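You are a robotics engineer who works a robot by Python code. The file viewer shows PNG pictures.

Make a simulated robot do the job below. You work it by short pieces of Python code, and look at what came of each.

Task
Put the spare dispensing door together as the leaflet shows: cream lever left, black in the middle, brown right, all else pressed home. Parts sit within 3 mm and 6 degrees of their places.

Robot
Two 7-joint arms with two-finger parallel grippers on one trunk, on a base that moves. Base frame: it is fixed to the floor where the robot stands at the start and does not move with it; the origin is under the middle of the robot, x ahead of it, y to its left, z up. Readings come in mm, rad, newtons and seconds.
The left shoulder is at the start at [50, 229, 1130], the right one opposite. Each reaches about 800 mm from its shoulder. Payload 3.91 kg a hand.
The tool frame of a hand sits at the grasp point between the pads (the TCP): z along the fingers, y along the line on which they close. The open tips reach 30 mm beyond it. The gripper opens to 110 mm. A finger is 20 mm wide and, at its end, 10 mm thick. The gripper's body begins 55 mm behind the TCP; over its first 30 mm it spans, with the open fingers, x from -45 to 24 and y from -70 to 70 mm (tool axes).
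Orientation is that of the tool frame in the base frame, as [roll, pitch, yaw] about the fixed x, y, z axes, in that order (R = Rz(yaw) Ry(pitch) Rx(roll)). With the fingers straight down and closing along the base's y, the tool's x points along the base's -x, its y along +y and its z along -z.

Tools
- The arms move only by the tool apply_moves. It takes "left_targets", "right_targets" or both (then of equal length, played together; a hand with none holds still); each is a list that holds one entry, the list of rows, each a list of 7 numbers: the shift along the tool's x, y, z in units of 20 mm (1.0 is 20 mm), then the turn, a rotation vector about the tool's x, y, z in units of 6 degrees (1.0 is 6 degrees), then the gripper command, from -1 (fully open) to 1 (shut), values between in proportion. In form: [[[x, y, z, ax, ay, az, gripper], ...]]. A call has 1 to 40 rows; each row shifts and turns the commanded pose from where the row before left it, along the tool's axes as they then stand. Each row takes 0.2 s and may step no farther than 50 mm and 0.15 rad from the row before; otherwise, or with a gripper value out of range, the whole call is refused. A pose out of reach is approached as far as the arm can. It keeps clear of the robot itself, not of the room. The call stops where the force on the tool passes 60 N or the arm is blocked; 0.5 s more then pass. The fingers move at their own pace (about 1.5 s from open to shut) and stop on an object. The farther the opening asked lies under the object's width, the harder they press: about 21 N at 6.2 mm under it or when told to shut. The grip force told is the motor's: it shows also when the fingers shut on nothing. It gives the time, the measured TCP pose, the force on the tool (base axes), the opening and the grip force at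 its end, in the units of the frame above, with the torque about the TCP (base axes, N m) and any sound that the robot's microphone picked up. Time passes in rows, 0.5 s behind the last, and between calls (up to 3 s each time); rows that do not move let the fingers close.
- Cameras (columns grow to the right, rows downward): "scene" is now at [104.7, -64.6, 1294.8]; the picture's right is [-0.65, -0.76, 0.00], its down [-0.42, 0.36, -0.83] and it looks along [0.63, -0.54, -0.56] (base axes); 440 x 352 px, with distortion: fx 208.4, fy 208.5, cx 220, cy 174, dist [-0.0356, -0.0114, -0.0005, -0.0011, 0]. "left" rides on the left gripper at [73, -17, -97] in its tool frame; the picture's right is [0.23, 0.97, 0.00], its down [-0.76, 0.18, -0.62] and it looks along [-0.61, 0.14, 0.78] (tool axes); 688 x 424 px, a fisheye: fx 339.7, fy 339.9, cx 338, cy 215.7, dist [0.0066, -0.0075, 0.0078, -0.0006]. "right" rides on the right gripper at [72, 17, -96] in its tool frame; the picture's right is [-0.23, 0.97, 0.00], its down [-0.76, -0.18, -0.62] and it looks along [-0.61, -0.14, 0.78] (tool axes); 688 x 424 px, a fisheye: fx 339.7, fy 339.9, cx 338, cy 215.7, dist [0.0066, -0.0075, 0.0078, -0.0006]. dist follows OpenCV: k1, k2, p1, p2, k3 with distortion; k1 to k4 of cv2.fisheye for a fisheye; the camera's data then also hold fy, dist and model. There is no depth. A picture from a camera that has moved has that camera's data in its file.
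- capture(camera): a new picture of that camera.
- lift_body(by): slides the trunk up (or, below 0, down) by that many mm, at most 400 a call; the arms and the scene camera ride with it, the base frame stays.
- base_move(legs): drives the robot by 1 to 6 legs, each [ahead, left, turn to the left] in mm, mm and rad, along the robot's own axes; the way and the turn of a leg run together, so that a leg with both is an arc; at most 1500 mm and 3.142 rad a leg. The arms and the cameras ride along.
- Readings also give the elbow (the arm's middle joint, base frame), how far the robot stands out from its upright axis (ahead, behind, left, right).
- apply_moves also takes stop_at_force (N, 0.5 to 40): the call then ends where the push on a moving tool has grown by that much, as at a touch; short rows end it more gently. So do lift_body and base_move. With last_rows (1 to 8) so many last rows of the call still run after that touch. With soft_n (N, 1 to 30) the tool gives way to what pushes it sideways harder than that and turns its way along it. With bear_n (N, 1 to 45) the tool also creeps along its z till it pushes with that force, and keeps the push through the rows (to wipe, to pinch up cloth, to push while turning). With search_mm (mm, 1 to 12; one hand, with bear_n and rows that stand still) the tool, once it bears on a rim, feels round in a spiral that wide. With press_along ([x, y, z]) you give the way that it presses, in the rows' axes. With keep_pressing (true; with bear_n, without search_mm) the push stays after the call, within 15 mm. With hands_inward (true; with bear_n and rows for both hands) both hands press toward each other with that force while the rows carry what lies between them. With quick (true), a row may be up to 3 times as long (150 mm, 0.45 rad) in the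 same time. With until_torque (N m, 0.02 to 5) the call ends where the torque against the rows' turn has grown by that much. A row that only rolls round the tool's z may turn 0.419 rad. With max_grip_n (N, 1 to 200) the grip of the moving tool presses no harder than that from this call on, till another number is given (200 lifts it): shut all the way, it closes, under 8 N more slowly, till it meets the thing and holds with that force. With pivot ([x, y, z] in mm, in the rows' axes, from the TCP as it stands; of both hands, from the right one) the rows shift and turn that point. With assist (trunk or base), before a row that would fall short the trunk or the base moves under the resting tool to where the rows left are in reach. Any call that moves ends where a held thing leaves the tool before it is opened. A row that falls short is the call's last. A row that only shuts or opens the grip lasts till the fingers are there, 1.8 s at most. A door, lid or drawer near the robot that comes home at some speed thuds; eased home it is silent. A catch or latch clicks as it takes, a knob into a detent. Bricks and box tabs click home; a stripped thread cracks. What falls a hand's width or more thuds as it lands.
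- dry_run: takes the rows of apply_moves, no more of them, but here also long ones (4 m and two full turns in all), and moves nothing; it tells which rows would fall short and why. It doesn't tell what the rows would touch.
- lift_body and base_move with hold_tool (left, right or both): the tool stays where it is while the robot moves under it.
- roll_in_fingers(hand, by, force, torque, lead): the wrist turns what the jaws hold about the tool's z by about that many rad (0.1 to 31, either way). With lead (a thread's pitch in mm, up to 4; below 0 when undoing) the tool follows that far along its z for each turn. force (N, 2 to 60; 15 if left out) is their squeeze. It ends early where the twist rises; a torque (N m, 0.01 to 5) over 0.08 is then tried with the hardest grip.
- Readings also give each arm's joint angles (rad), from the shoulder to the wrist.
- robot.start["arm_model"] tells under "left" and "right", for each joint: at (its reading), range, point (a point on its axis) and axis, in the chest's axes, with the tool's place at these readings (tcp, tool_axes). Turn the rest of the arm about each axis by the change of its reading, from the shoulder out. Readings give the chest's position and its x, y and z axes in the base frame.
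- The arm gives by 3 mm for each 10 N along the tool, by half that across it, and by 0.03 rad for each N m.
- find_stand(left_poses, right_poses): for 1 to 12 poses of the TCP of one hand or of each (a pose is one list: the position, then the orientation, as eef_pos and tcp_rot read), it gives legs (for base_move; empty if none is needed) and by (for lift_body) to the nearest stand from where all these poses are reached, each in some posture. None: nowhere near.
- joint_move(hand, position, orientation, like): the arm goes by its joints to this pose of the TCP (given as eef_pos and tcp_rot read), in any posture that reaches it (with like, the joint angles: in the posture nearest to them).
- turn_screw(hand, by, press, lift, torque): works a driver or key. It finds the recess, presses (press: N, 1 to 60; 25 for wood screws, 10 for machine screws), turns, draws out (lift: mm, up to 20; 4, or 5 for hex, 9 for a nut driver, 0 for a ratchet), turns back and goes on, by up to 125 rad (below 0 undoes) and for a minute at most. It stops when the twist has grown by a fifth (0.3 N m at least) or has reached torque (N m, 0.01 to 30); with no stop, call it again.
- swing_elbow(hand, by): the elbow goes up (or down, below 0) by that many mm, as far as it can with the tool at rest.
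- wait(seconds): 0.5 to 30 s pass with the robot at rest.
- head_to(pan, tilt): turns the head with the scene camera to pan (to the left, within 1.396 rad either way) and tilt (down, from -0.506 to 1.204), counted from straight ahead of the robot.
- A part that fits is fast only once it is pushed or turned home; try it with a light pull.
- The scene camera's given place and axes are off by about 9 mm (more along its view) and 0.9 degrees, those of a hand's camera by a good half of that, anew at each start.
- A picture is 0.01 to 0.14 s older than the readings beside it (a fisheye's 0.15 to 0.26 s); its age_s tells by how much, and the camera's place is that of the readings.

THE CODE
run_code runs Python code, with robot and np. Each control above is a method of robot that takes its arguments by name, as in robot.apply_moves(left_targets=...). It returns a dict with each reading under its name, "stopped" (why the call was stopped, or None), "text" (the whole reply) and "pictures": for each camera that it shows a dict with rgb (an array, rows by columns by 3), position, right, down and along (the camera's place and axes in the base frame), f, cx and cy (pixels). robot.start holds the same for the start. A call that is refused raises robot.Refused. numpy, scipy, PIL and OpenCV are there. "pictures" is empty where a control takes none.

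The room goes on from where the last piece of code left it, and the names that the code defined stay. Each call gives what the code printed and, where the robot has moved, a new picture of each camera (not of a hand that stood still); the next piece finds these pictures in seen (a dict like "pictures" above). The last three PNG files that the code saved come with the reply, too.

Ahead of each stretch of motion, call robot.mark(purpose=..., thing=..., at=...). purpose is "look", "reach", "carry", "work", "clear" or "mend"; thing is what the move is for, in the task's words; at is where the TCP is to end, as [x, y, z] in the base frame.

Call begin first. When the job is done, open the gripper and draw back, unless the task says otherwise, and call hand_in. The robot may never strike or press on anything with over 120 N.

Request:
begin()

```text
The code runs in /workdir/runs/start0.
clock: 0.0
left_eef_pos: [413.7, -45.1, 1248.4]
left_tcp_rot: [3.141, -0.001, -3.141]
left_force: [-0.5, 0.3, -0.2]
left_moment: [0.0, 0.01, -0.02]
left_gripper_width: 109.9
left_grasp_force: 0.0
left_joint angles: [2.161, -0.03, -1.368, 1.028, -1.117, 2.0, -1.922]
left_elbow: [306.9, 198.5, 1306.2]
right_eef_pos: [344.5, -473.4, 1222.8]
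right_tcp_rot: [-3.141, 0.001, 3.141]
right_force: [-0.2, 1.5, 0.0]
right_moment: [-0.01, 0.0, 0.0]
right_gripper_width: 110.0
right_grasp_force: 0.1
right_joint angles: [2.044, -0.134, 1.187, 1.489, 1.091, 2.011, 1.585]
right_elbow: [319.0, -207.3, 1277.5]
trunk travel left (down, up): [-350.0, 153.0]
robot x, y, heading: [0.3, -0.6, -0.002]
stands out: [459.0, 295.0, 295.0, 543.0]
chest position: [-0.0, 0.4, 1129.1]
chest axes: [[1.0, 0.0, 0.0], [0.0, 1.0, 0.0], [0.0, 0.0, 1.0]]
head pan, tilt: [-0.709, 0.592]
at 0 s; pictures: scene, right, left
```

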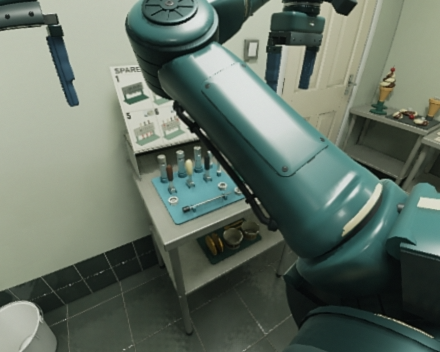

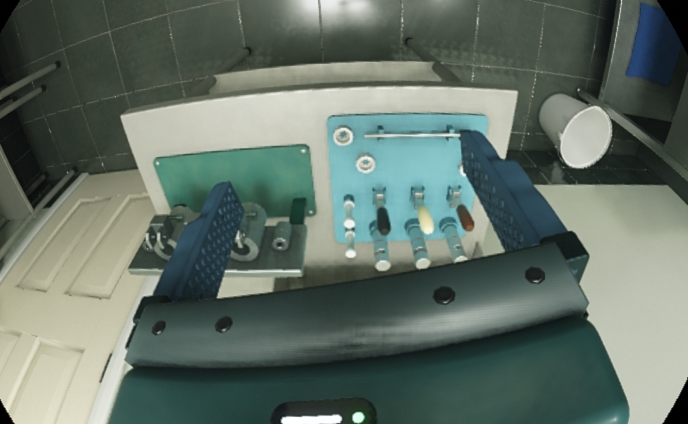

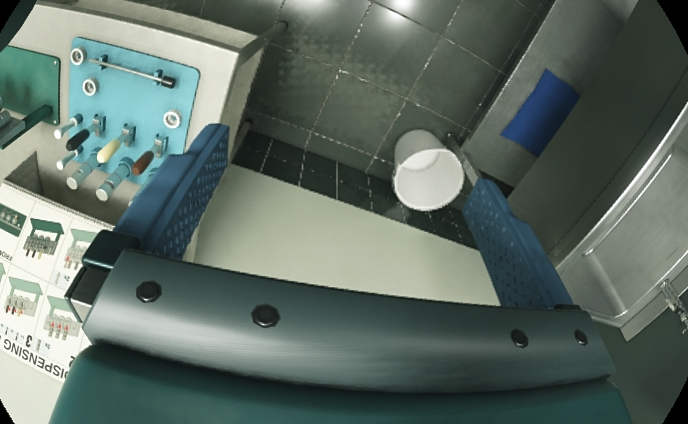

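```python
import numpy as np, cv2, json
from PIL import Image
print(robot.start.keys())
for k,p in robot.start['pictures'].items():
    print(k,{a:(b if a!='rgb' else b.shape) for a,b in p.items()})
print(robot.start['arm_model'])
def save(p,name,box=None,s=2):
    im=p['rgb'] if isinstance(p,dict) else p
    if box: im=im[box[1]:box[3],box[0]:box[2]]
    im=cv2.resize(np.ascontiguousarray(im),None,fx=s,fy=s,interpolation=cv2.INTER_CUBIC)
    Image.fromarray(im).save(name)
P=robot.start['pictures']
save(P['scene'],'a.png',(80,40,300,280),5)
save(P['right'],'b.png',(100,70,540,300),3)
save(P['left'],'c.png',(0,0,260,424),3)
```

```text
dict_keys(['stopped', 'text', 'clock', 'left_eef_pos', 'left_tcp_rot', 'left_force', 'left_moment', 'left_gripper_width', 'left_grasp_force', 'left_joint angles', 'left_elbow', 'right_eef_pos', 'right_tcp_rot', 'right_force', 'right_moment', 'right_gripper_width', 'right_grasp_force', 'right_joint angles', 'right_elbow', 'trunk travel left (down, up)', 'robot x, y, heading', 'stands out', 'chest position', 'chest axes', 'head pan, tilt', 'pictures', 'arm_model'])
scene {'position': array([ 104.7,  -64.6, 1294.8]), 'right': array([-0.6503, -0.7597,  0.    ]), 'down': array([-0.4234,  0.3625, -0.8303]), 'along': array([ 0.6307, -0.54  , -0.5573]), 'f': 208.4, 'cx': 220.0, 'cy': 174.0, 'fy': 208.5, 'dist': array([-0.0356, -0.0114, -0.0005, -0.0011,  0.    ]), 'model': 'radial', 'age_s': 0.044, 'rgb': (352, 440, 3)}
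right {'position': array([ 273.3, -456.7, 1319.6]), 'right': array([ 2.269e-01,  9.739e-01, -7.000e-04]), 'down': array([ 0.7619, -0.177 ,  0.623 ]), 'along': array([ 0.6066, -0.1419, -0.7822]), 'f': 339.7, 'cx': 338.0, 'cy': 215.7, 'fy': 339.9, 'dist': array([ 0.0066, -0.0075,  0.0078, -0.0006]), 'model': 'fisheye', 'age_s': 0.213, 'rgb': (424, 688, 3)}
left {'position': array([ 341.9,  -63.2, 1345.8]), 'right': array([-2.267e-01,  9.740e-01, -3.000e-04]), 'down': array([0.7606, 0.1772, 0.6245]), 'along': array([ 0.6083,  0.1413, -0.781 ]), 'f': 339.7, 'cx': 338.0, 'cy': 215.7, 'fy': 339.9, 'dist': array([ 0.0066, -0.0075,  0.0078, -0.0006]), 'model': 'fisheye', 'age_s': 0.227, 'rgb': (424, 688, 3)}
{'left': {'at': [2.16089, -0.02897, -1.36764, 1.02887, -1.11736, 2.00067, -1.92091], 'range': [[-1.15192, 2.96706], [-0.40143, 2.56563], [-2.56563, 2.56563], [0.03491, 2.51327], [-2.86234, 2.86234], [-2.00713, 2.00713], [-3.00197, 3.00197]], 'point': [[50.0, 164.6, 0.0], [50.0, 229.0, 0.0], [127.2, 226.3, 51.7], [304.8, 200.5, 175.5], [350.3, 128.1, 223.5], [414.0, -46.0, 308.5], [414.0, -46.0, 253.5]], 'axis': [[0.0, -1.0, 0.0], [-0.5564, 0.0, 0.8309], [-0.8305, 0.0289, -0.5562], [0.5401, -0.2016, -0.8171], [-0.3121, 0.8536, -0.417], [0.9392, 0.3433, 0.0], [0.0, 0.0002, 1.0]], 'slides': [False, False, False, False, False, False, False], 'tcp': [414.0, -46.1, 118.5], 'tool_axes': [[-1.0, -0.0003, 0.0], [-0.0003, 1.0, -0.0002], [0.0, -0.0002, -1.0]]}, 'right': {'at': [2.04343, -0.13387, 1.18735, 1.48824, 1.09135, 2.00992, 1.58476], 'range': [[-1.15192, 2.96706], [-0.40143, 2.56563], [-2.56563, 2.56563], [0.03491, 2.51327], [-2.86234, 2.86234], [-2.00713, 2.00713], [-3.00197, 3.00197]], 'point': [[50.0, -164.6, 0.0], [50.0, -229.0, 0.0], [132.1, -216.6, 42.0], [322.3, -206.0,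 147.6], [341.3, -288.7, 196.8], [343.9, -473.3, 283.6], [343.9, -473.3, 228.6]], 'axis': [[0.0, -1.0, 0.0], [0.4552, 0.0, -0.8904], [0.8824, 0.1335, 0.4511], [0.4666, -0.3708, -0.803], [0.0129, -0.9049, 0.4254], [0.9999, 0.0143, 0.0], [0.0, -0.0002, -1.0]], 'slides': [False, False, False, False, False, False, False], 'tcp': [343.9, -473.3, 93.6], 'tool_axes': [[-1.0, -0.0003, 0.0], [-0.0003, 1.0, -0.0002], [0.0, -0.0002, -1.0]]}}
at 0 s; pictures: a.png, b.png, c.png
```

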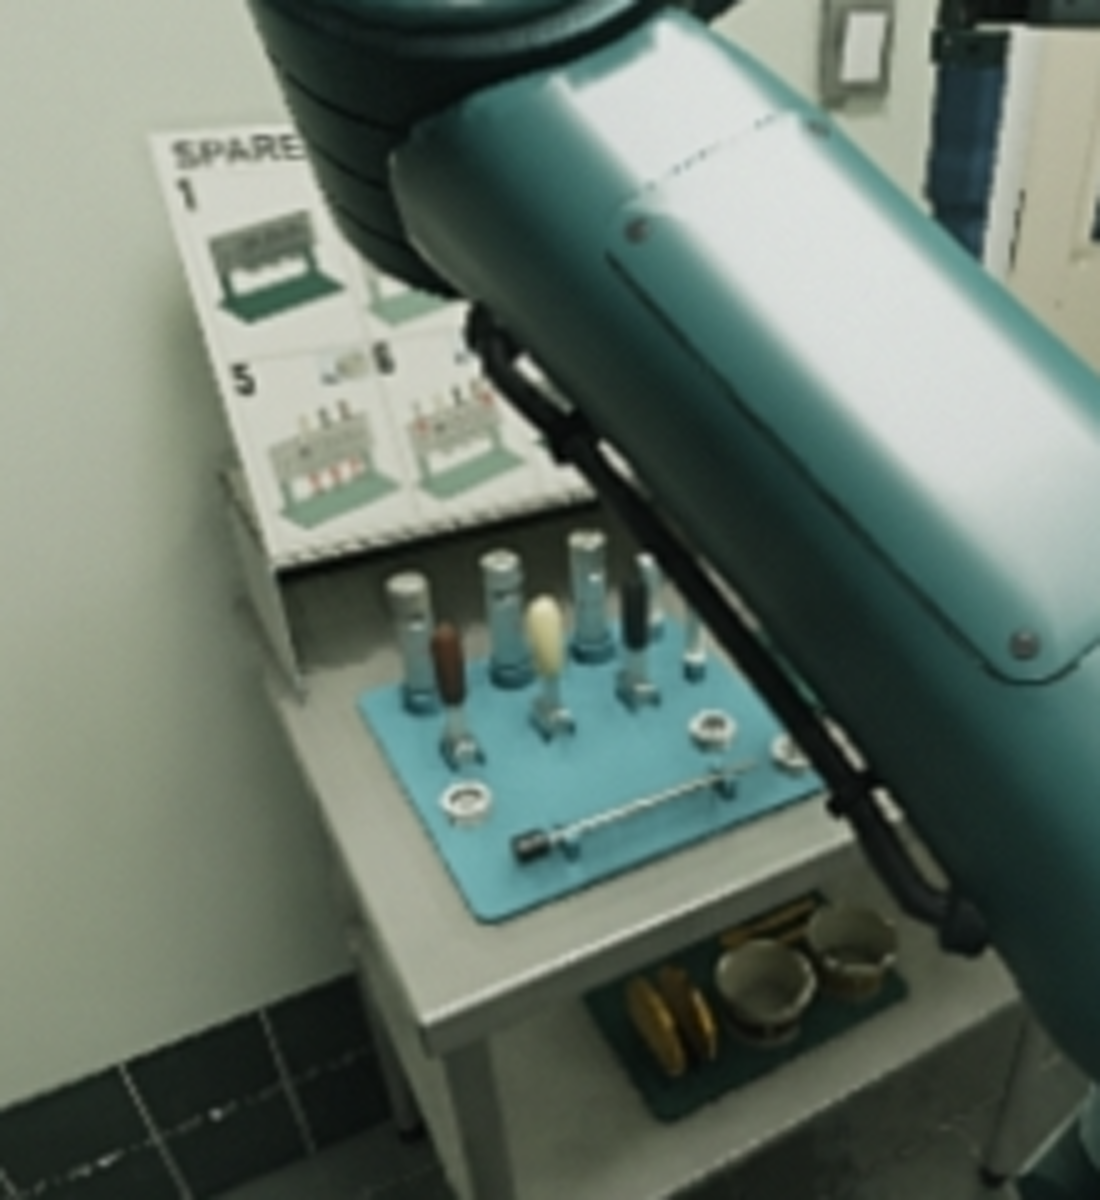

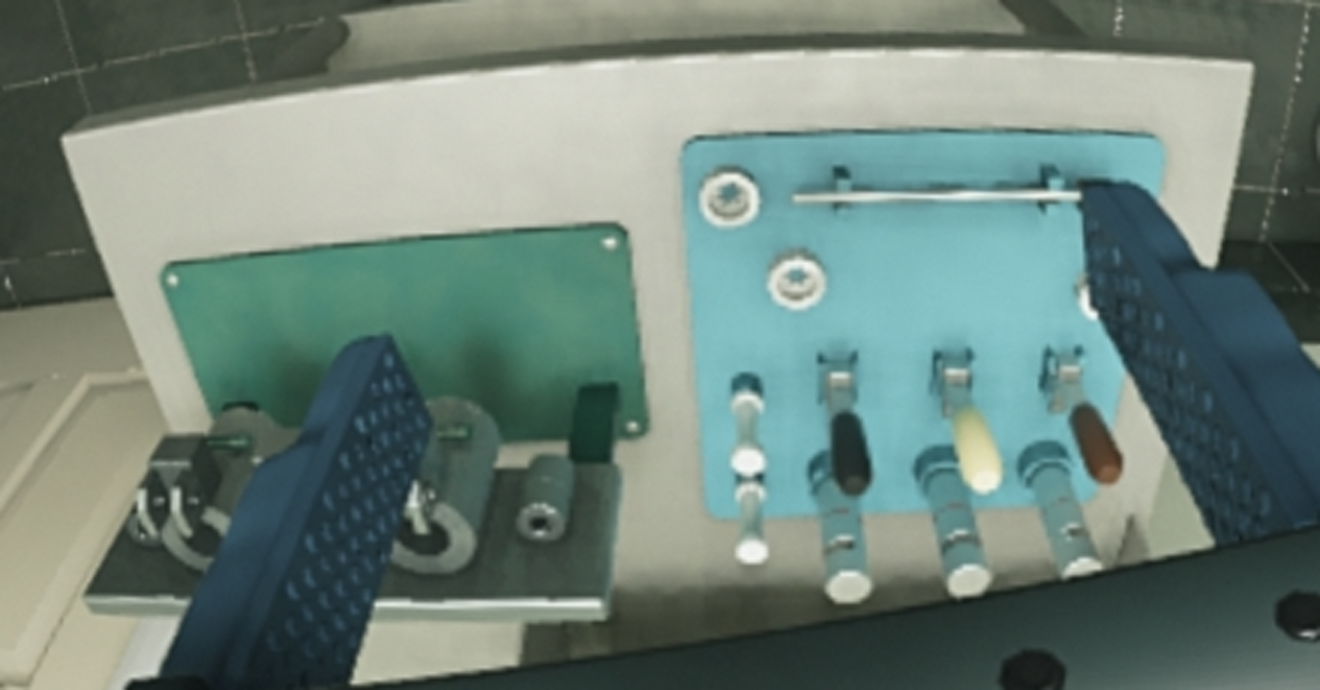

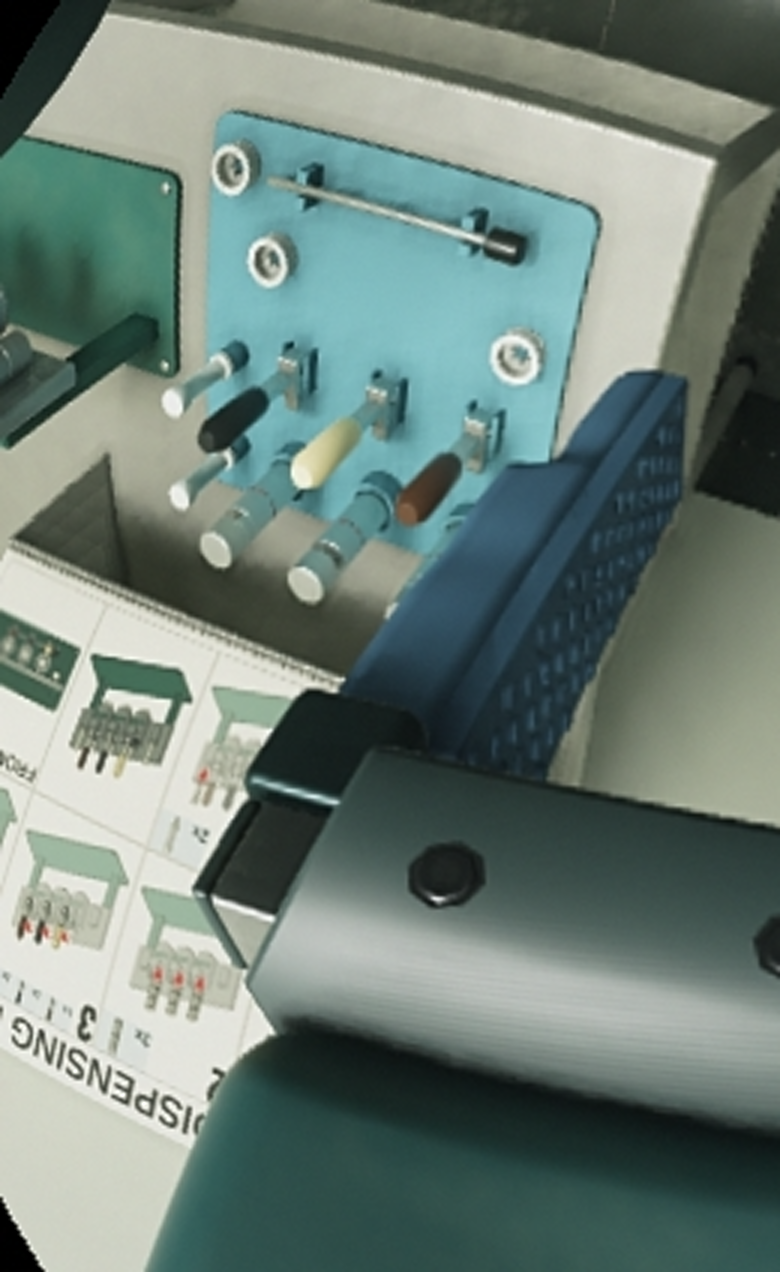

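```python
from scipy.spatial.transform import Rotation as Rot
def camR(p): return np.array([p['right'],p['down'],p['along']]).T
def Kof(p): return np.array([[p['f'],0,p['cx']],[0,p.get('fy',p['f']),p['cy']],[0,0,1.]])
def ray(p,uv):
    uv=np.array(uv,float).reshape(-1,1,2)
    if p['model']=='fisheye':
        x=(uv[:,0,0]-p['cx'])/p['f']; y=(uv[:,0,1]-p['cy'])/p['fy']
        td=np.hypot(x,y); t=td.copy(); k=p['dist']
        for _ in range(10):
            t=td/(1+k[0]*t**2+k[1]*t**4+k[2]*t**6+k[3]*t**8)
        s=np.where(td>1e-9,np.sin(t)/np.maximum(td,1e-9),1)
        d=np.stack([x*s,y*s,np.cos(t)],1)
    else:
        n=cv2.undistortPoints(uv,Kof(p),np.array(p['dist']))[:,0]
        d=np.c_[n,np.ones(len(n))]; d/=np.linalg.norm(d,axis=1)[:,None]
    d=d@camR(p).T
    return d[0] if len(d)==1 else d
def proj(p,X):
    X=np.array(X,float); sh=X.shape; X=X.reshape(-1,3)
    c=(X-p['position'])@camR(p)
    if p['model']=='fisheye':
        r=np.hypot(c[:,0],c[:,1]); t=np.arctan2(r,c[:,2]); k=p['dist']
        td=t*(1+k[0]*t**2+k[1]*t**4+k[2]*t**6+k[3]*t**8)
        s=td/np.maximum(r,1e-9)
        uv=np.stack([p['cx']+p['f']*c[:,0]*s,p['cy']+p['fy']*c[:,1]*s],1)
    else:
        x=c[:,0]/c[:,2]; y=c[:,1]/c[:,2]; k1,k2,p1,p2,k3=p['dist']; r2=x*x+y*y
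        q=1+k1*r2+k2*r2**2+k3*r2**3
        xd=x*q+2*p1*x*y+p2*(r2+2*x*x); yd=y*q+p1*(r2+2*y*y)+2*p2*x*y
        uv=np.stack([p['cx']+p['f']*xd,p['cy']+p['fy']*yd],1)
    return uv.reshape(sh[:-1]+(2,))
def tri(obs):
    A=np.zeros((3,3)); b=np.zeros(3)
    for p,uv in obs:
        d=ray(p,uv); M=np.eye(3)-np.outer(d,d); A+=M; b+=M@p['position']
    X=np.linalg.solve(A,b)
    return X,[np.round(proj(p,X)-np.array(uv),1) for p,uv in obs]
def onz(p,uv,z):
    d=ray(p,uv); return p['position']+d*(z-p['position'][2])/d[2]
np.set_printoptions(precision=2,suppress=True,linewidth=160)
R_,L_,S_=P['right'],P['left'],P['scene']
def rb(u,v): return (100+(u+.5)/3-.5,70+(v+.5)/3-.5)
def lc(u,v): return ((u+.5)/3-.5,(v+.5)/3-.5)
def sa(u,v): return (80+(u+.5)/5-.5,40+(v+.5)/5-.5)
for n,o in dict(
 cap1=[(R_,rb(729,199)),(L_,lc(232,167))],
 cap2=[(R_,rb(796,282)),(L_,lc(269,261)),(S_,sa(712,727))],
 cap3=[(L_,lc(517,356)),(S_,sa(466,799))],
 cream=[(R_,rb(984,478)),(L_,lc(305,475)),(S_,sa(543,603))],
 brown=[(R_,rb(1106,470)),(L_,lc(410,510)),(S_,sa(445,630))],
 pist1=[(R_,rb(848,586)),(L_,lc(216,549)),(S_,sa(587,538))],
 pist2=[(R_,rb(969,579)),(L_,lc(305,584)),(S_,sa(499,558))],
 tabcorner=[(R_,rb(1252,64)),(L_,lc(718,157)),(S_,sa(425,1022))],
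 screw=[(R_,rb(609,242)),(L_,lc(166,187))],
 screw2=[(R_,rb(632,427)),(L_,lc(165,365))],
).items(): print(n,*tri(o))
```

```text
cap1 [ 494.72 -501.19  833.77] [array([-0. , -1.1]), array([-0.3,  0.9])]
cap2 [ 556.19 -472.54  835.35] [array([2.9, 1.3]), array([0.7, 2.3]), array([2.5, 0.6])]
cap3 [ 580.71 -279.59  864.59] [array([ 2. , -0.1]), array([ 0.8, -0.8])]
cream [ 641.62 -392.31  928.51] [array([3.6, 3. ]), array([0.4, 2.3]), array([2.8, 1.6])]
brown [ 654.26 -323.79  927.14] [array([3.7, 3.2]), array([0.4, 2.6]), array([3.1, 2. ])]
pist1 [ 704.77 -474.68  929.13] [array([3.1, 2.8]), array([1.2, 1.7]), array([2.6, 1.1])]
pist2 [ 717.41 -405.11  929.68] [array([3.3, 3.3]), array([1.5, 1.8]), array([3. , 1.3])]
tabcorner [ 479.08 -193.18  809.27] [array([2.9, 0.2]), array([-0.2,  3.8]), array([3. , 1.2])]
screw [ 511.39 -572.33  821.34] [array([-0. , -0.6]), array([-0.2,  0.5])]
screw2 [ 639.25 -595.21  822.11] [array([-0. ,  0.2]), array([ 0. , -0.1])]
at 0 s; pictures: none, as the robot has not moved
```

```python
for n,uv in dict(fl=rb(1252,64),fr=rb(63,135),g1=rb(172,279),g2=rb(609,242),g3=rb(632,427)).items(): print(n,onz(R_,uv,815 if n[0]=='f' else 820))
print('L edge',onz(L_,lc(718,157),815),onz(L_,lc(110,12),815))
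# leaflet: corner of panel
print(onz(S_,sa(425,1022),815), onz(S_,sa(298,700),815))
for n,uv in dict(bl=sa(280,570),tl=sa(150,135)).items():
    d=ray(S_,uv); print(n,[S_['position']+d*t for t in (700,750,800,850,900)])
save(P['right'],'b.png',(110,170,330,300),6)
save(P['left']['rgb'][::-1,::-1],'c.png',(568,20,688,260),5)
```

```text
fl [ 475.89 -201.72  815.  ]
fr [ 353.39 -872.8   815.  ]
g1 [ 463.69 -843.81  820.  ]
g2 [ 513.06 -572.91  820.  ]
g3 [ 640.44 -595.68  820.  ]
L edge [ 471.29 -192.29  815.  ] [ 393.98 -622.9   815.  ]
[ 483.41 -187.27  815.  ] [ 826.75 -258.52  815.  ]
bl [array([ 709.72, -236.59,  987.67]), array([ 752.94, -248.88,  965.73]), array([ 796.15, -261.16,  943.79]), array([ 839.37, -273.45,  921.86]), array([ 882.58, -285.73,  899.92])]
tl [array([ 778.18, -243.22, 1227.71]), array([ 826.28, -255.98, 1222.92]), array([ 874.39, -268.73, 1218.12]), array([ 922.49, -281.49, 1213.33]), array([ 970.6 , -294.25, 1208.54])]
at 0 s; pictures: b.png, c.png
```

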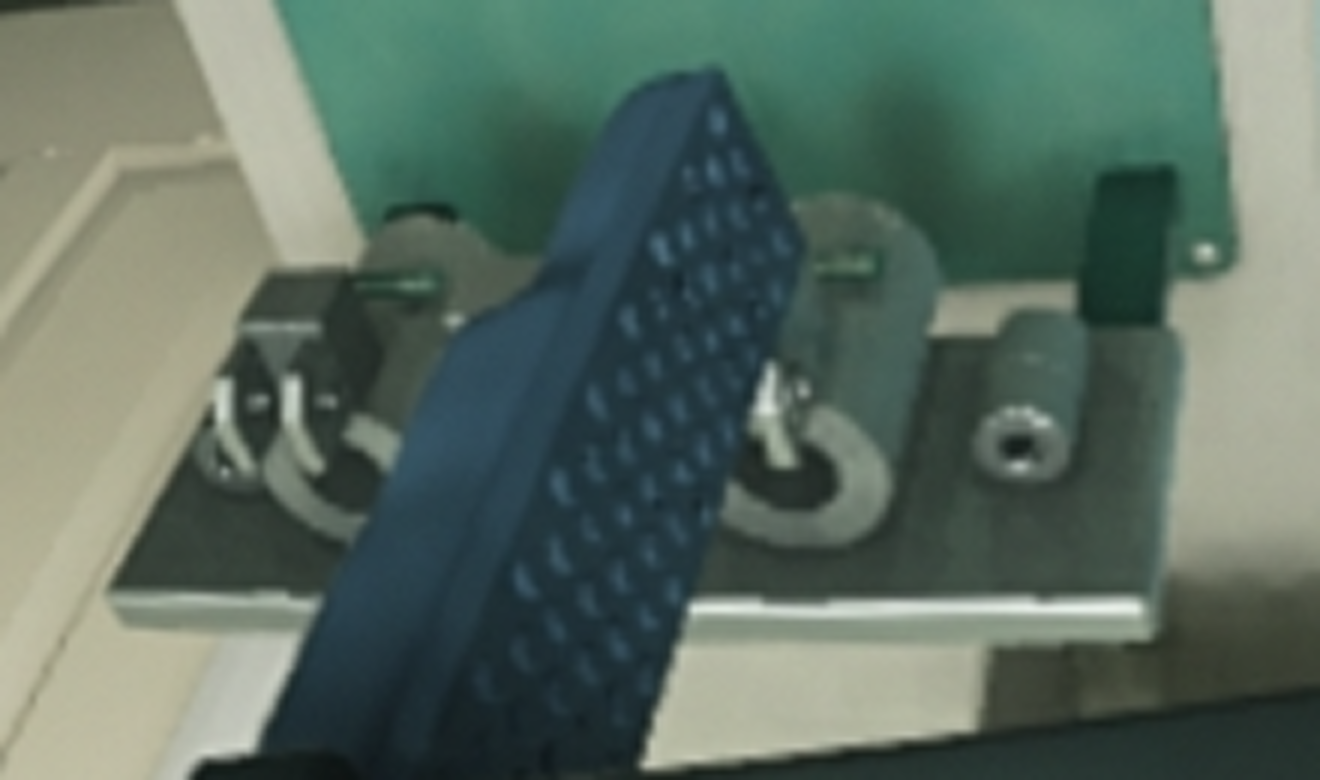

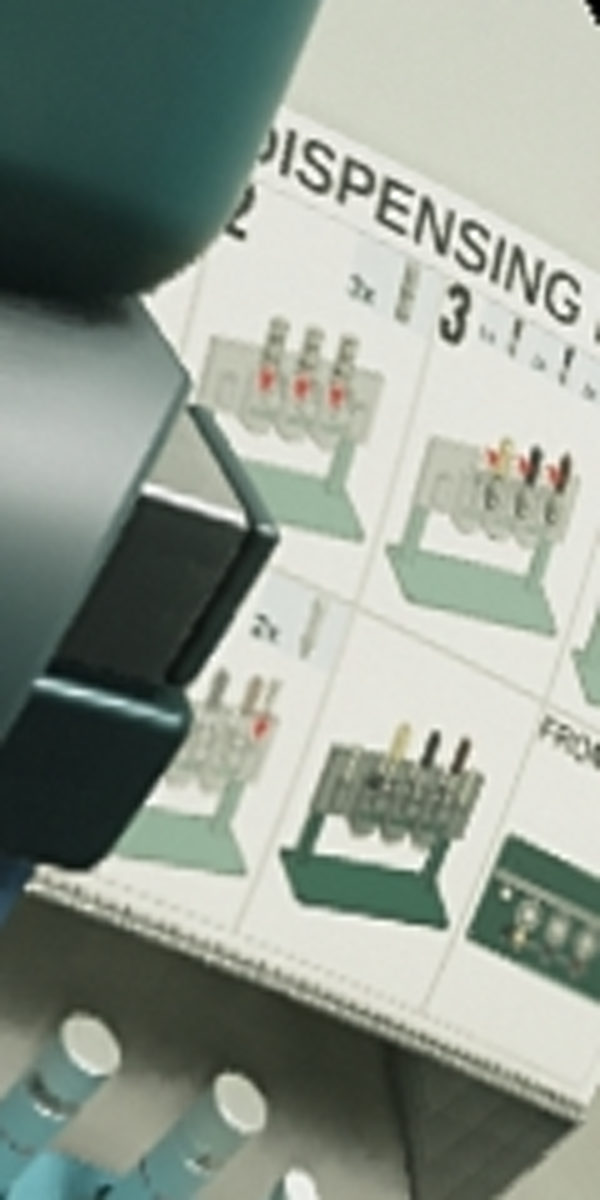

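```python
save(P['scene'],'a.png',(280,0,440,240),4)
for uv in [(333,160),(395,190),(340,150),(190,333)]: print(uv,onz(S_,uv,0))
for uv in [(55,65),(40,88),(80,172),(247,50),(409,42)]: print(uv,onz(R_,uv,0))
```

```text
(333, 160) [  885.08 -2603.57     0.  ]
(395, 190) [  166.54 -2500.54     0.  ]
(340, 150) [  947.27 -2952.5      0.  ]
(190, 333) [ 527.01 -218.41    0.  ]
(55, 65) [   98.76 -1800.63     0.  ]
(40, 88) [  151.64 -1977.15     0.  ]
(80, 172) [  673.71 -2014.23     0.  ]
(247, 50) [ 419.8 -853.1    0. ]
(409, 42) [ 535.39 -241.37    0.  ]
at 0 s; pictures: a.png
```

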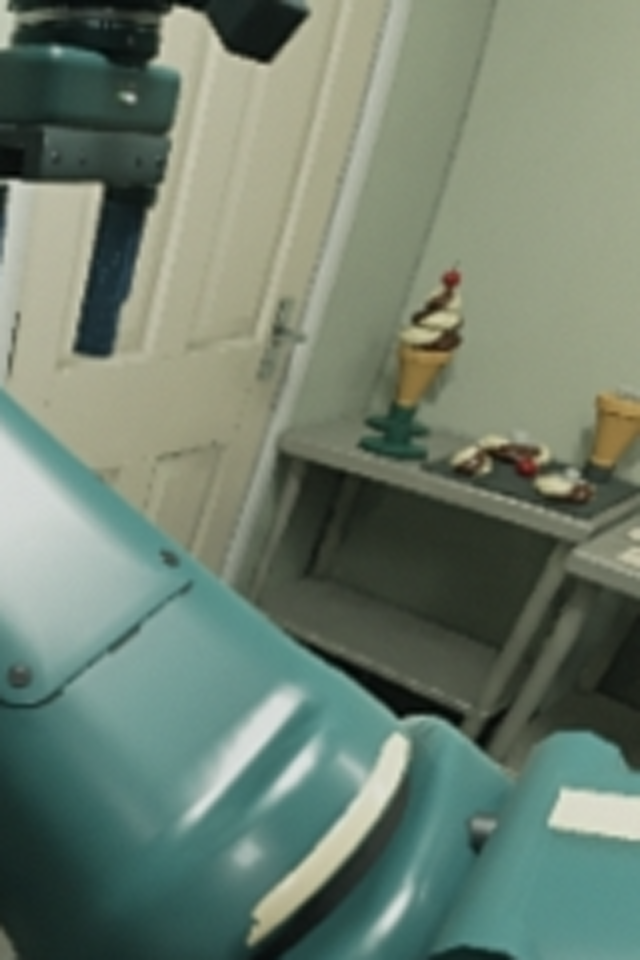

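```python
th=-0.178; D=np.array([39.6,-641.0])
M=np.array([[np.sin(th),-(1-np.cos(th))],[1-np.cos(th),np.sin(th)]])/th
leg=np.linalg.solve(M,D); print(leg)
robot.mark(purpose="reach",thing="the door's parts on the table",at=[439,-760,1248])
r=robot.base_move(legs=[[float(leg[0]),float(leg[1]),th]])
print(r['text'])
```

```text
[  96.54 -635.78]
clock: 6.2
left_eef_pos: [443.7, -751.8, 1248.8]
left_tcp_rot: [3.14, -0.001, 2.974]
left_force: [-0.3, -0.8, 0.3]
left_moment: [0.0, -0.01, 0.03]
left_gripper_width: 109.9
left_grasp_force: 0.0
left_joint angles: [2.161, -0.03, -1.368, 1.028, -1.117, 2.0, -1.922]
left_elbow: [378.8, -489.9, 1303.9]
right_eef_pos: [303.5, -1162.9, 1222.8]
right_tcp_rot: [3.141, -0.001, 2.974]
right_force: [-0.2, 0.3, 0.6]
right_moment: [0.0, 0.02, 0.0]
right_gripper_width: 110.0
right_grasp_force: 0.0
right_joint angles: [2.044, -0.134, 1.187, 1.489, 1.091, 2.011, 1.585]
right_elbow: [329.5, -893.6, 1273.8]
trunk travel left (down, up): [-350.0, 153.0]
robot x, y, heading: [44.5, -639.5, -0.168]
stands out: [459.0, 295.0, 295.0, 543.0]
chest position: [43.8, -637.6, 1130.2]
chest axes: [[0.986, -0.1668, 0.0001], [0.1668, 0.986, -0.0001], [-0.0001, 0.0001, 1.0]]
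head pan, tilt: [-0.709, 0.592]
at 6 s; pictures: scene, right, left
```

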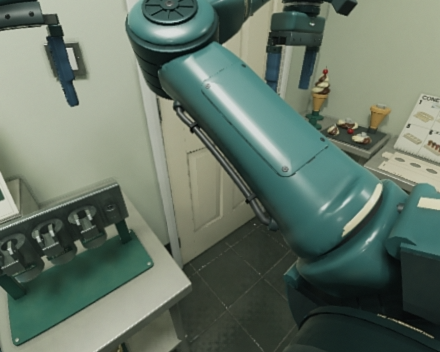

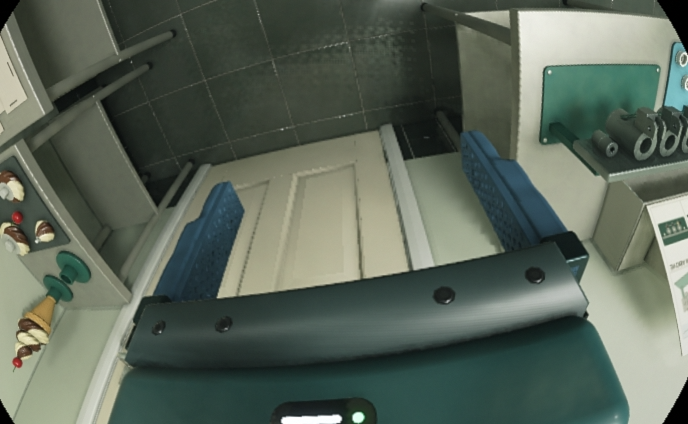

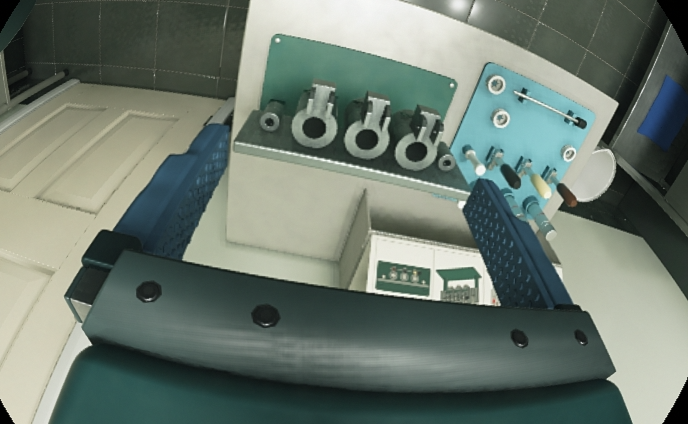

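```python
V={}  # stored views
V['R0'],V['L0'],V['S0']=R_,L_,S_
V['R1'],V['L1'],V['S1']=seen['right'],seen['left'],seen['scene']
save(V['L1'],'b.png',(230,50,480,210),5)
save(V['S1'],'c.png',(0,160,180,340),6)
robot.mark(purpose="look",thing="door, tray and leaflet",at=[444,-752,1249])
r=robot.head_to(pan=0.3,tilt=0.65)
p=robot.capture(camera='scene')['pictures']['scene']; V['S2']=p
save(p,'a.png',None,3)
```

```text
at 8 s; pictures: scene, b.png, c.png, a.png
```

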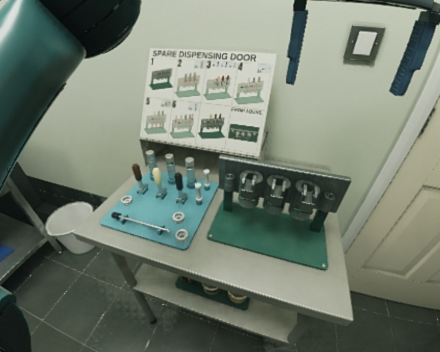

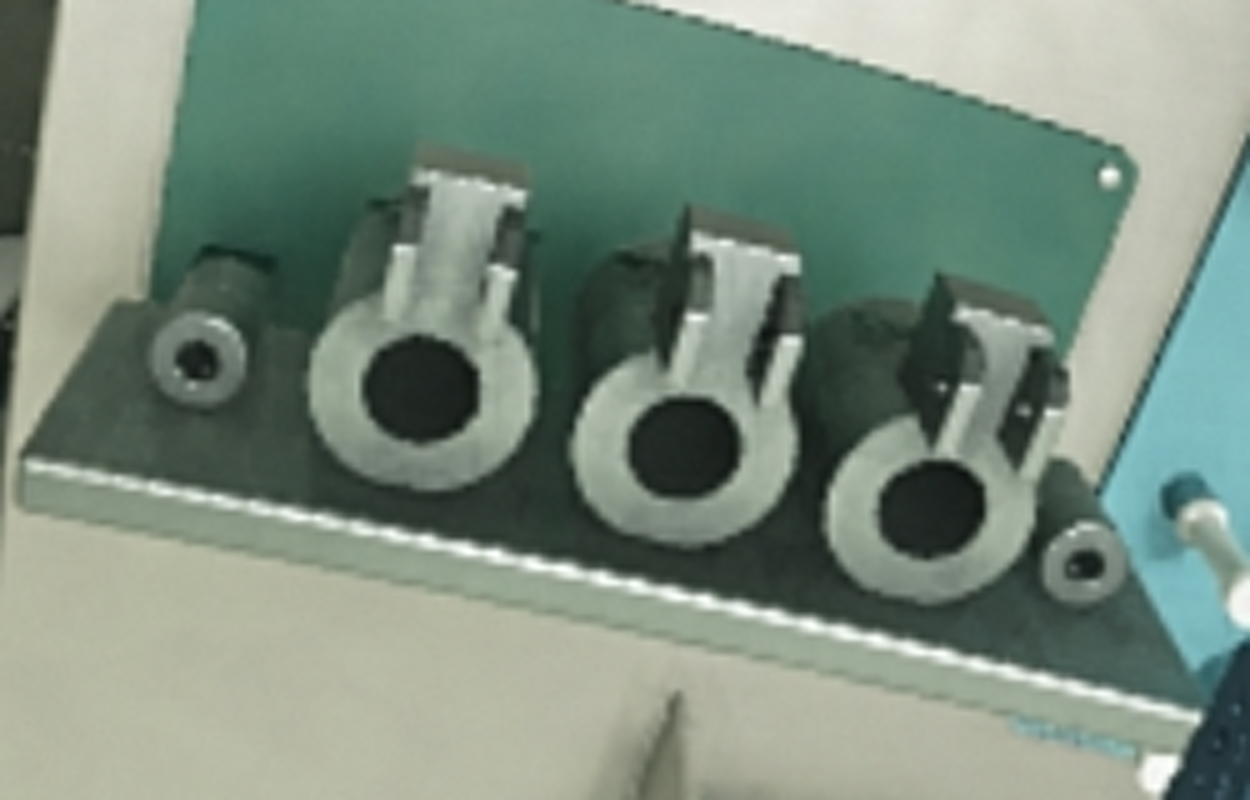

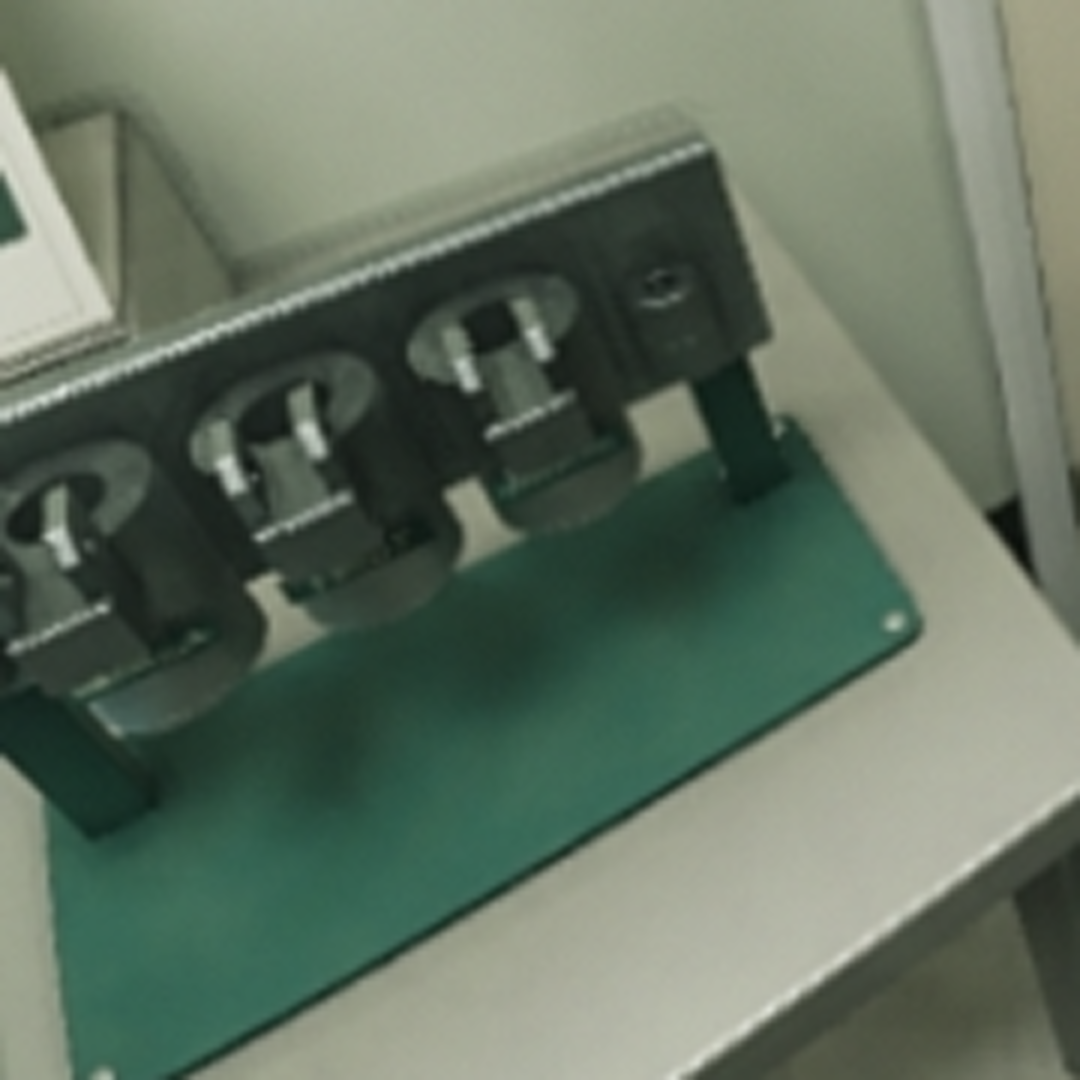

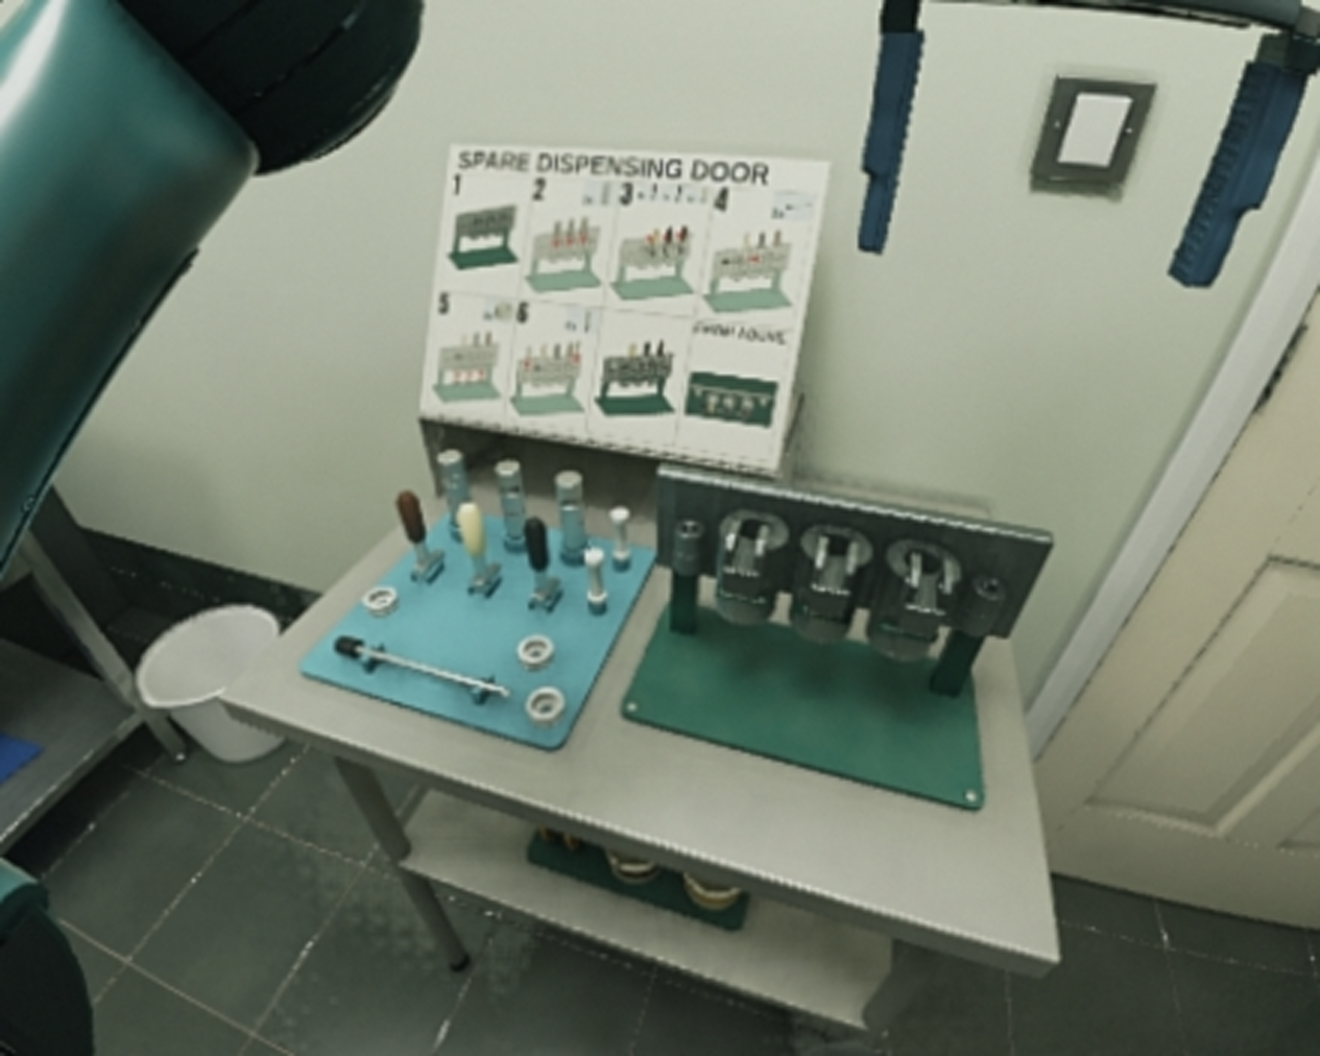

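```python
def z_(box,s): return lambda u,v:(box[0]+(u+.5)/s-.5,box[1]+(v+.5)/s-.5)
s2=z_((0,0),3); l1=z_((230,50),5); s1=z_((0,160),6)
TH=-0.18
Rt=Rot.from_euler('z',TH).as_matrix(); O=np.array([414.6,-537.3,0])
def T2B(x): return np.array(x,float)@Rt.T+O
def B2T(x): return (np.array(x,float)-O)@Rt
for n,o in dict(
 leafTL=[(V['S0'],sa(150,135)),(V['S2'],s2(450,145))],
 leafBL=[(V['S0'],sa(278,562)),(V['S2'],s2(420,416))],
 boreR=[(V['L1'],l1(421,388)),(V['S1'],s1(495,320)),(V['S2'],s2(924,563))],
 boreM=[(V['L1'],l1(685,447)),(V['S2'],s2(837,545))],
 boreL=[(V['L1'],l1(932,508)),(V['S2'],s2(753,527))],
 plugL=[(V['L1'],l1(1084,564)),(V['S2'],s2(689,528)),(V['R0'],z_((110,170),6)(1020,445))],
 plugR=[(V['L1'],l1(198,360)),(V['S2'],s2(990,586)),(V['S1'],s1(662,285))],
 screw=[(V['L1'],l1(1109,177)),(V['S2'],s2(631,707)),(R_,rb(609,242)),(L_,lc(166,187))],
 platetopR=[(V['L1'],l1(25,462)),(V['S2'],s2(1050,541)),(V['S1'],s1(708,148))],
 pist1=[(R_,rb(848,586)),(L_,lc(216,549))],
 pist2=[(R_,rb(969,579)),(L_,lc(305,584))],
 cream=[(R_,rb(984,478)),(L_,lc(305,475))],
).items():
    X,e=tri(o); print(n,X,B2T(X),e)
for uv in [(779,470),(830,163)]:
    d=ray(V['S2'],s2(*uv)); print([B2T(V['S2']['position']+d*t) for t in (600,650,700,750)])
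print(B2T(r['left_eef_pos']),B2T(r['chest position']))
```

```text
leafTL [ 940.03 -286.31 1210.31] [ 472.01  341.   1210.31] [array([0.2, 0.4]), array([-0.1, -0.4])]
leafBL [ 787.93 -259.88  949.02] [317.63 339.78 949.02] [array([0.6, 1.2]), array([-0.1, -1.4])]
boreR [ 519.01 -770.53 1009.39] [ 144.48 -210.77 1009.39] [array([3.8, 1. ]), array([2.5, 1.7]), array([ 1.3, -2. ])]
boreM [ 534.78 -713.39  999.31] [ 149.76 -151.73  999.31] [array([1.9, 1.3]), array([1. , 0.7])]
boreL [ 545.92 -652.87  999.98] [149.89 -90.19 999.98] [array([2.7, 2. ]), array([1.4, 1.1])]
plugL [ 564.7  -605.18  982.01] [159.83 -39.92 982.01] [array([2.6, 0.4]), array([2.2, 0.3]), array([ 1.5, -0.4])]
plugR [ 522.99 -822.39  988.37] [ 157.68 -261.08  988.37] [array([3.9, 0.8]), array([ 1. , -1.4]), array([2.2, 0.6])]
screw [ 505.78 -565.69  827.63] [ 94.79 -11.61 827.63] [array([1.3, 1.2]), array([ 2.7, -1.2]), array([ 2.6, -2.6]), array([-0.2, -1.3])]
platetopR [ 531.24 -854.3  1026.33] [ 171.51 -291.   1026.33] [array([3.8, 1. ]), array([ 1.5, -1.4]), array([1.7, 1. ])]
pist1 [ 702.85 -479.38  925.22] [273.23 108.59 925.22] [array([0. , 0.9]), array([ 0.3, -0.8])]
pist2 [ 715.35 -410.03  925.32] [273.1  179.06 925.32] [array([0. , 1.1]), array([ 0.3, -1. ])]
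cream [ 640.59 -396.83  922.36] [197.19 178.66 922.36] [array([0. , 0.5]), array([ 0.1, -0.4])]
[array([282.52, -87.85, 972.95]), array([324.83, -83.86, 946.61]), array([367.14, -79.86, 920.27]), array([409.45, -75.86, 893.94])]
[array([ 368.78,  -88.91, 1218.61]), array([ 418.28,  -85.01, 1212.74]), array([ 467.78,  -81.1 , 1206.88]), array([ 517.28,  -77.19, 1201.01])]
[  67.09 -206.12 1248.7 ] [-346.82 -165.26 1130.2 ]
at 8 s; pictures: none, as the robot has not moved
```

```python
from scipy.spatial.transform import Slerp
R0=np.array([[-1,0,0],[0,1,0],[0,0,-1.]])
def ori(pitch=0,yaw=0,roll=0):
    # table-frame orientation: fingers down, pitched forward (deg), yawed left (deg), rolled about tool z
    return Rt@Rot.from_euler('z',yaw,degrees=True).as_matrix()@Rot.from_euler('y',-pitch,degrees=True).as_matrix()@R0@Rot.from_euler('z',roll,degrees=True).as_matrix()
last=r
def pose(hand='left',rr=None):
    rr=rr or last
    return np.array(rr[hand+'_eef_pos'],float),Rot.from_euler('xyz',rr[hand+'_tcp_rot']).as_matrix()
G={'left':-1.0,'right':-1.0}
def gw(w): return float(np.clip(1-2*w/110,-1,1))
def plan(p0,Ra,wps,g0,step=35,rstep=0.12):
    # wps: (pos base, R, grip or None[, step])
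    rows=[]; p=p0.copy(); R=Ra.copy(); g=g0
    for w in wps:
        p1=np.array(w[0],float); R1=w[1] if w[1] is not None else R; g1=g if len(w)<3 or w[2] is None else w[2]
        st=w[3] if len(w)>3 else step
        rv=Rot.from_matrix(R.T@R1).as_rotvec()
        n=max(1,int(np.ceil(max(np.linalg.norm(p1-p)/st,np.linalg.norm(rv)/rstep)-1e-6)))
        dp=(p1-p)/n; dR=Rot.from_rotvec(rv/n).as_matrix()
        for i in range(n):
            rows.append([*(R.T@dp/20),*(np.degrees(rv/n)/6),g1]); R=R@dR
        p=p1; g=g1
    return [[float(x) for x in q] for q in rows],p,R,g
def show(rr,hand='left'):
    p,R=pose(hand,rr); Rr=Rt.T@R
    print('t',rr['clock'],'stop:',rr['stopped'],'| T',B2T(p),'z',Rr[:,2].round(3).tolist(),'y',Rr[:,1].round(3).tolist(),'| F(T)',np.array(rr[hand+'_force'])@Rt,'M',np.array(rr[hand+'_moment'])@Rt,'w',rr[hand+'_gripper_width'],'gf',rr[hand+'_grasp_force'])
    for l in rr['text'].split('\n'):
        if not any(l.startswith(k) for k in ('clock','left_','right_','trunk travel','robot x','stands out','chest','head pan')): print('   >',l)
def go(wps,hand='left',dry=False,step=35,rstep=0.12,hold=0,**kw):
    global last
    p0,Ra=pose(hand)
    wps=[(T2B(w[0]),)+tuple(w[1:]) for w in wps]
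    rows,p,R,g=plan(p0,Ra,wps,G[hand],step,rstep)
    rows+=[[0,0,0,0,0,0,g]]*hold
    if dry:
        d=robot.dry_run(**{hand+'_targets':[rows]}); print(len(rows),'rows;',d['text']); return d
    rr=robot.apply_moves(**{hand+'_targets':[rows]},**kw); last=rr; G[hand]=g
    show(rr,hand); pm,Rm=pose(hand)
    print('   err',(pm-p)@Rt,np.degrees(Rot.from_matrix(Rm@R.T).as_rotvec()@Rt),'q',rr[hand+'_joint angles'])
    return rr
d=go([((245,140,1190),ori(40))],dry=True)
d=go([((245,140,1190),ori(40)),((273,108,1000),ori(15)),((273,108,915),ori(15)),((273,108,1100),ori(15)),((150,-210,1120),ori(15)),((150,-210,1010),ori(15))],dry=True,step=50,rstep=.15)
```

```text
12 rows; every row is in reach
28 rows; every row is in reach
at 8 s; pictures: scene
```

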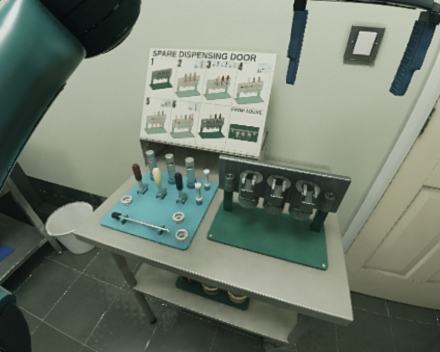

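```python
pl,Rl=pose('left',r)
c=V['L1']; CAMP=Rl.T@(c['position']-pl); CAMR=Rl.T@camR(c); print(CAMP,CAMR)
def vcam(pT,R,base=V['L1']):
    q=dict(base); q['position']=T2B(pT)+R@CAMP; M=R@CAMR; q['right'],q['down'],q['along']=M[:,0],M[:,1],M[:,2]; return q
leaf=T2B([[318,340,949],[318,-85,949],[472,-85,1210],[472,340,1210]])
for pT,R in [((245,140,1190),ori(40)),((245,140,1170),ori(50)),((260,140,1150),ori(55)),((260,150,1150),ori(55,0,-10)),((270,130,1130),ori(60,-5,13)),((270,130,1130),ori(60,-5,-13))]:
    q=vcam(pT,R); print(pT,B2T(q['position']),proj(q,leaf).round().tolist())
```

```text
[ 72.16 -17.51 -96.76] [[ 0.23 -0.76 -0.61]
 [ 0.97  0.18  0.14]
 [ 0.   -0.62  0.78]]
(245, 140, 1190) [ 127.53  122.49 1217.74] [[550.0, 35.0], [135.0, -58.0], [98.0, 232.0], [471.0, 297.0]]
(245, 140, 1170) [ 124.5   122.49 1176.92] [[575.0, 22.0], [119.0, -84.0], [104.0, 215.0], [471.0, 280.0]]
(260, 140, 1150) [ 139.35  122.49 1146.39] [[601.0, 20.0], [97.0, -98.0], [99.0, 216.0], [476.0, 283.0]]
(260, 150, 1150) [ 141.73  120.22 1149.78] [[595.0, 58.0], [121.0, -144.0], [65.0, 178.0], [433.0, 295.0]]
(270, 130, 1130) [ 149.47  139.71 1114.08] [[640.0, -44.0], [72.0, -29.0], [166.0, 254.0], [550.0, 262.0]]
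(270, 130, 1130) [ 150.57  107.02 1120.9 ] [[644.0, 95.0], [146.0, -151.0], [92.0, 178.0], [454.0, 315.0]]
at 8 s; pictures: none, as the robot has not moved
```

```python
def lf(a,b): # a 0..4 from left, b 0 bottom..1 top
    return T2B([318+154*b,340-425*a/4,949+261*b])
for pT,R in [((262,35,1190),ori(36,0,13)),((262,25,1180),ori(38,-5,13)),((262,15,1190),ori(34,0,13)),((262,215,1190),ori(34,0,13))]:
    q=vcam(pT,R); print(pT,B2T(q['position']))
    for b in (0.05,.47,.88): print('   ',proj(q,[lf(a,b) for a in range(5)]).round().tolist())
```

```text
(262, 35, 1190) [ 145.06   34.17 1224.63]
    [[619.0, 29.0], [545.0, 5.0], [444.0, -15.0], [324.0, -22.0], [207.0, -12.0]]
    [[619.0, 141.0], [547.0, 130.0], [446.0, 121.0], [323.0, 118.0], [204.0, 122.0]]
    [[603.0, 249.0], [532.0, 253.0], [437.0, 256.0], [324.0, 257.0], [214.0, 255.0]]
(262, 25, 1180) [ 144.3    34.46 1210.53]
    [[648.0, 18.0], [571.0, -5.0], [467.0, -22.0], [342.0, -24.0], [222.0, -8.0]]
    [[650.0, 136.0], [577.0, 127.0], [474.0, 121.0], [349.0, 121.0], [227.0, 129.0]]
    [[633.0, 247.0], [562.0, 253.0], [467.0, 258.0], [353.0, 260.0], [243.0, 260.0]]
(262, 15, 1190) [ 146.34   14.17 1228.69]
    [[627.0, 39.0], [558.0, 16.0], [463.0, -4.0], [347.0, -14.0], [229.0, -7.0]]
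    [[629.0, 148.0], [561.0, 138.0], [467.0, 129.0], [347.0, 125.0], [225.0, 128.0]]
    [[614.0, 254.0], [548.0, 259.0], [457.0, 263.0], [346.0, 264.0], [233.0, 262.0]]
(262, 215, 1190) [ 146.34  214.17 1228.69]
    [[476.0, -2.0], [361.0, -14.0], [242.0, -9.0], [141.0, 9.0], [66.0, 32.0]]
    [[479.0, 130.0], [362.0, 125.0], [239.0, 127.0], [137.0, 135.0], [63.0, 144.0]]
    [[469.0, 262.0], [360.0, 264.0], [246.0, 263.0], [149.0, 259.0], [77.0, 254.0]]
at 8 s; pictures: none, as the robot has not moved
```

```python
robot.mark(purpose="look",thing="leaflet, on the way to the first piston",at=T2B((250,10,1190)).round().tolist())
rr=go([((250,10,1190),ori(32,0,13),gw(110))])
def cap(name,hand='left'):
    robot.wait(seconds=0.5) if False else None
    p=robot.capture(camera=hand)['pictures'][hand]; V[name]=p; return p
p=cap('L2')
def rect(p,o,ex,ey,W,H,s,name=None):
    # plane patch: origin o (table), ex right, ey down, size mm, s px/mm
    xs,ys=np.meshgrid((np.arange(int(W*s))+.5)/s,(np.arange(int(H*s))+.5)/s)
    X=np.array(o,float)+xs[...,None]*np.array(ex,float)+ys[...,None]*np.array(ey,float)
    uv=proj(p,T2B(X)).astype(np.float32)
    im=cv2.remap(p['rgb'],uv[...,0],uv[...,1],cv2.INTER_CUBIC)
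    if name: Image.fromarray(im).save(name)
    return im
up=np.array([154,0,261.]); up/=np.linalg.norm(up)
rect(p,(472,140,1210),(0,-1,0),-up,240,310,5,'a.png')
```

```text
t 10.2 stop: None | T [ 251.9    11.58 1190.4 ] z [0.532, -0.0, -0.847] y [0.191, 0.974, 0.12] | F(T) [ 0.02 -0.1  -0.2 ] M [ 0.02 -0.03  0.03] w 109.9 gf 0.1
   > left joints allow a turn about the tool's z of: [0.349, -5.585]
   err [1.9  1.58 0.4 ] [ 0.01 -0.15 -0.02] q [2.115, 0.534, -1.714, 1.333, -1.543, 1.415, -2.583]
at 10 s; pictures: scene, left, a.png
```

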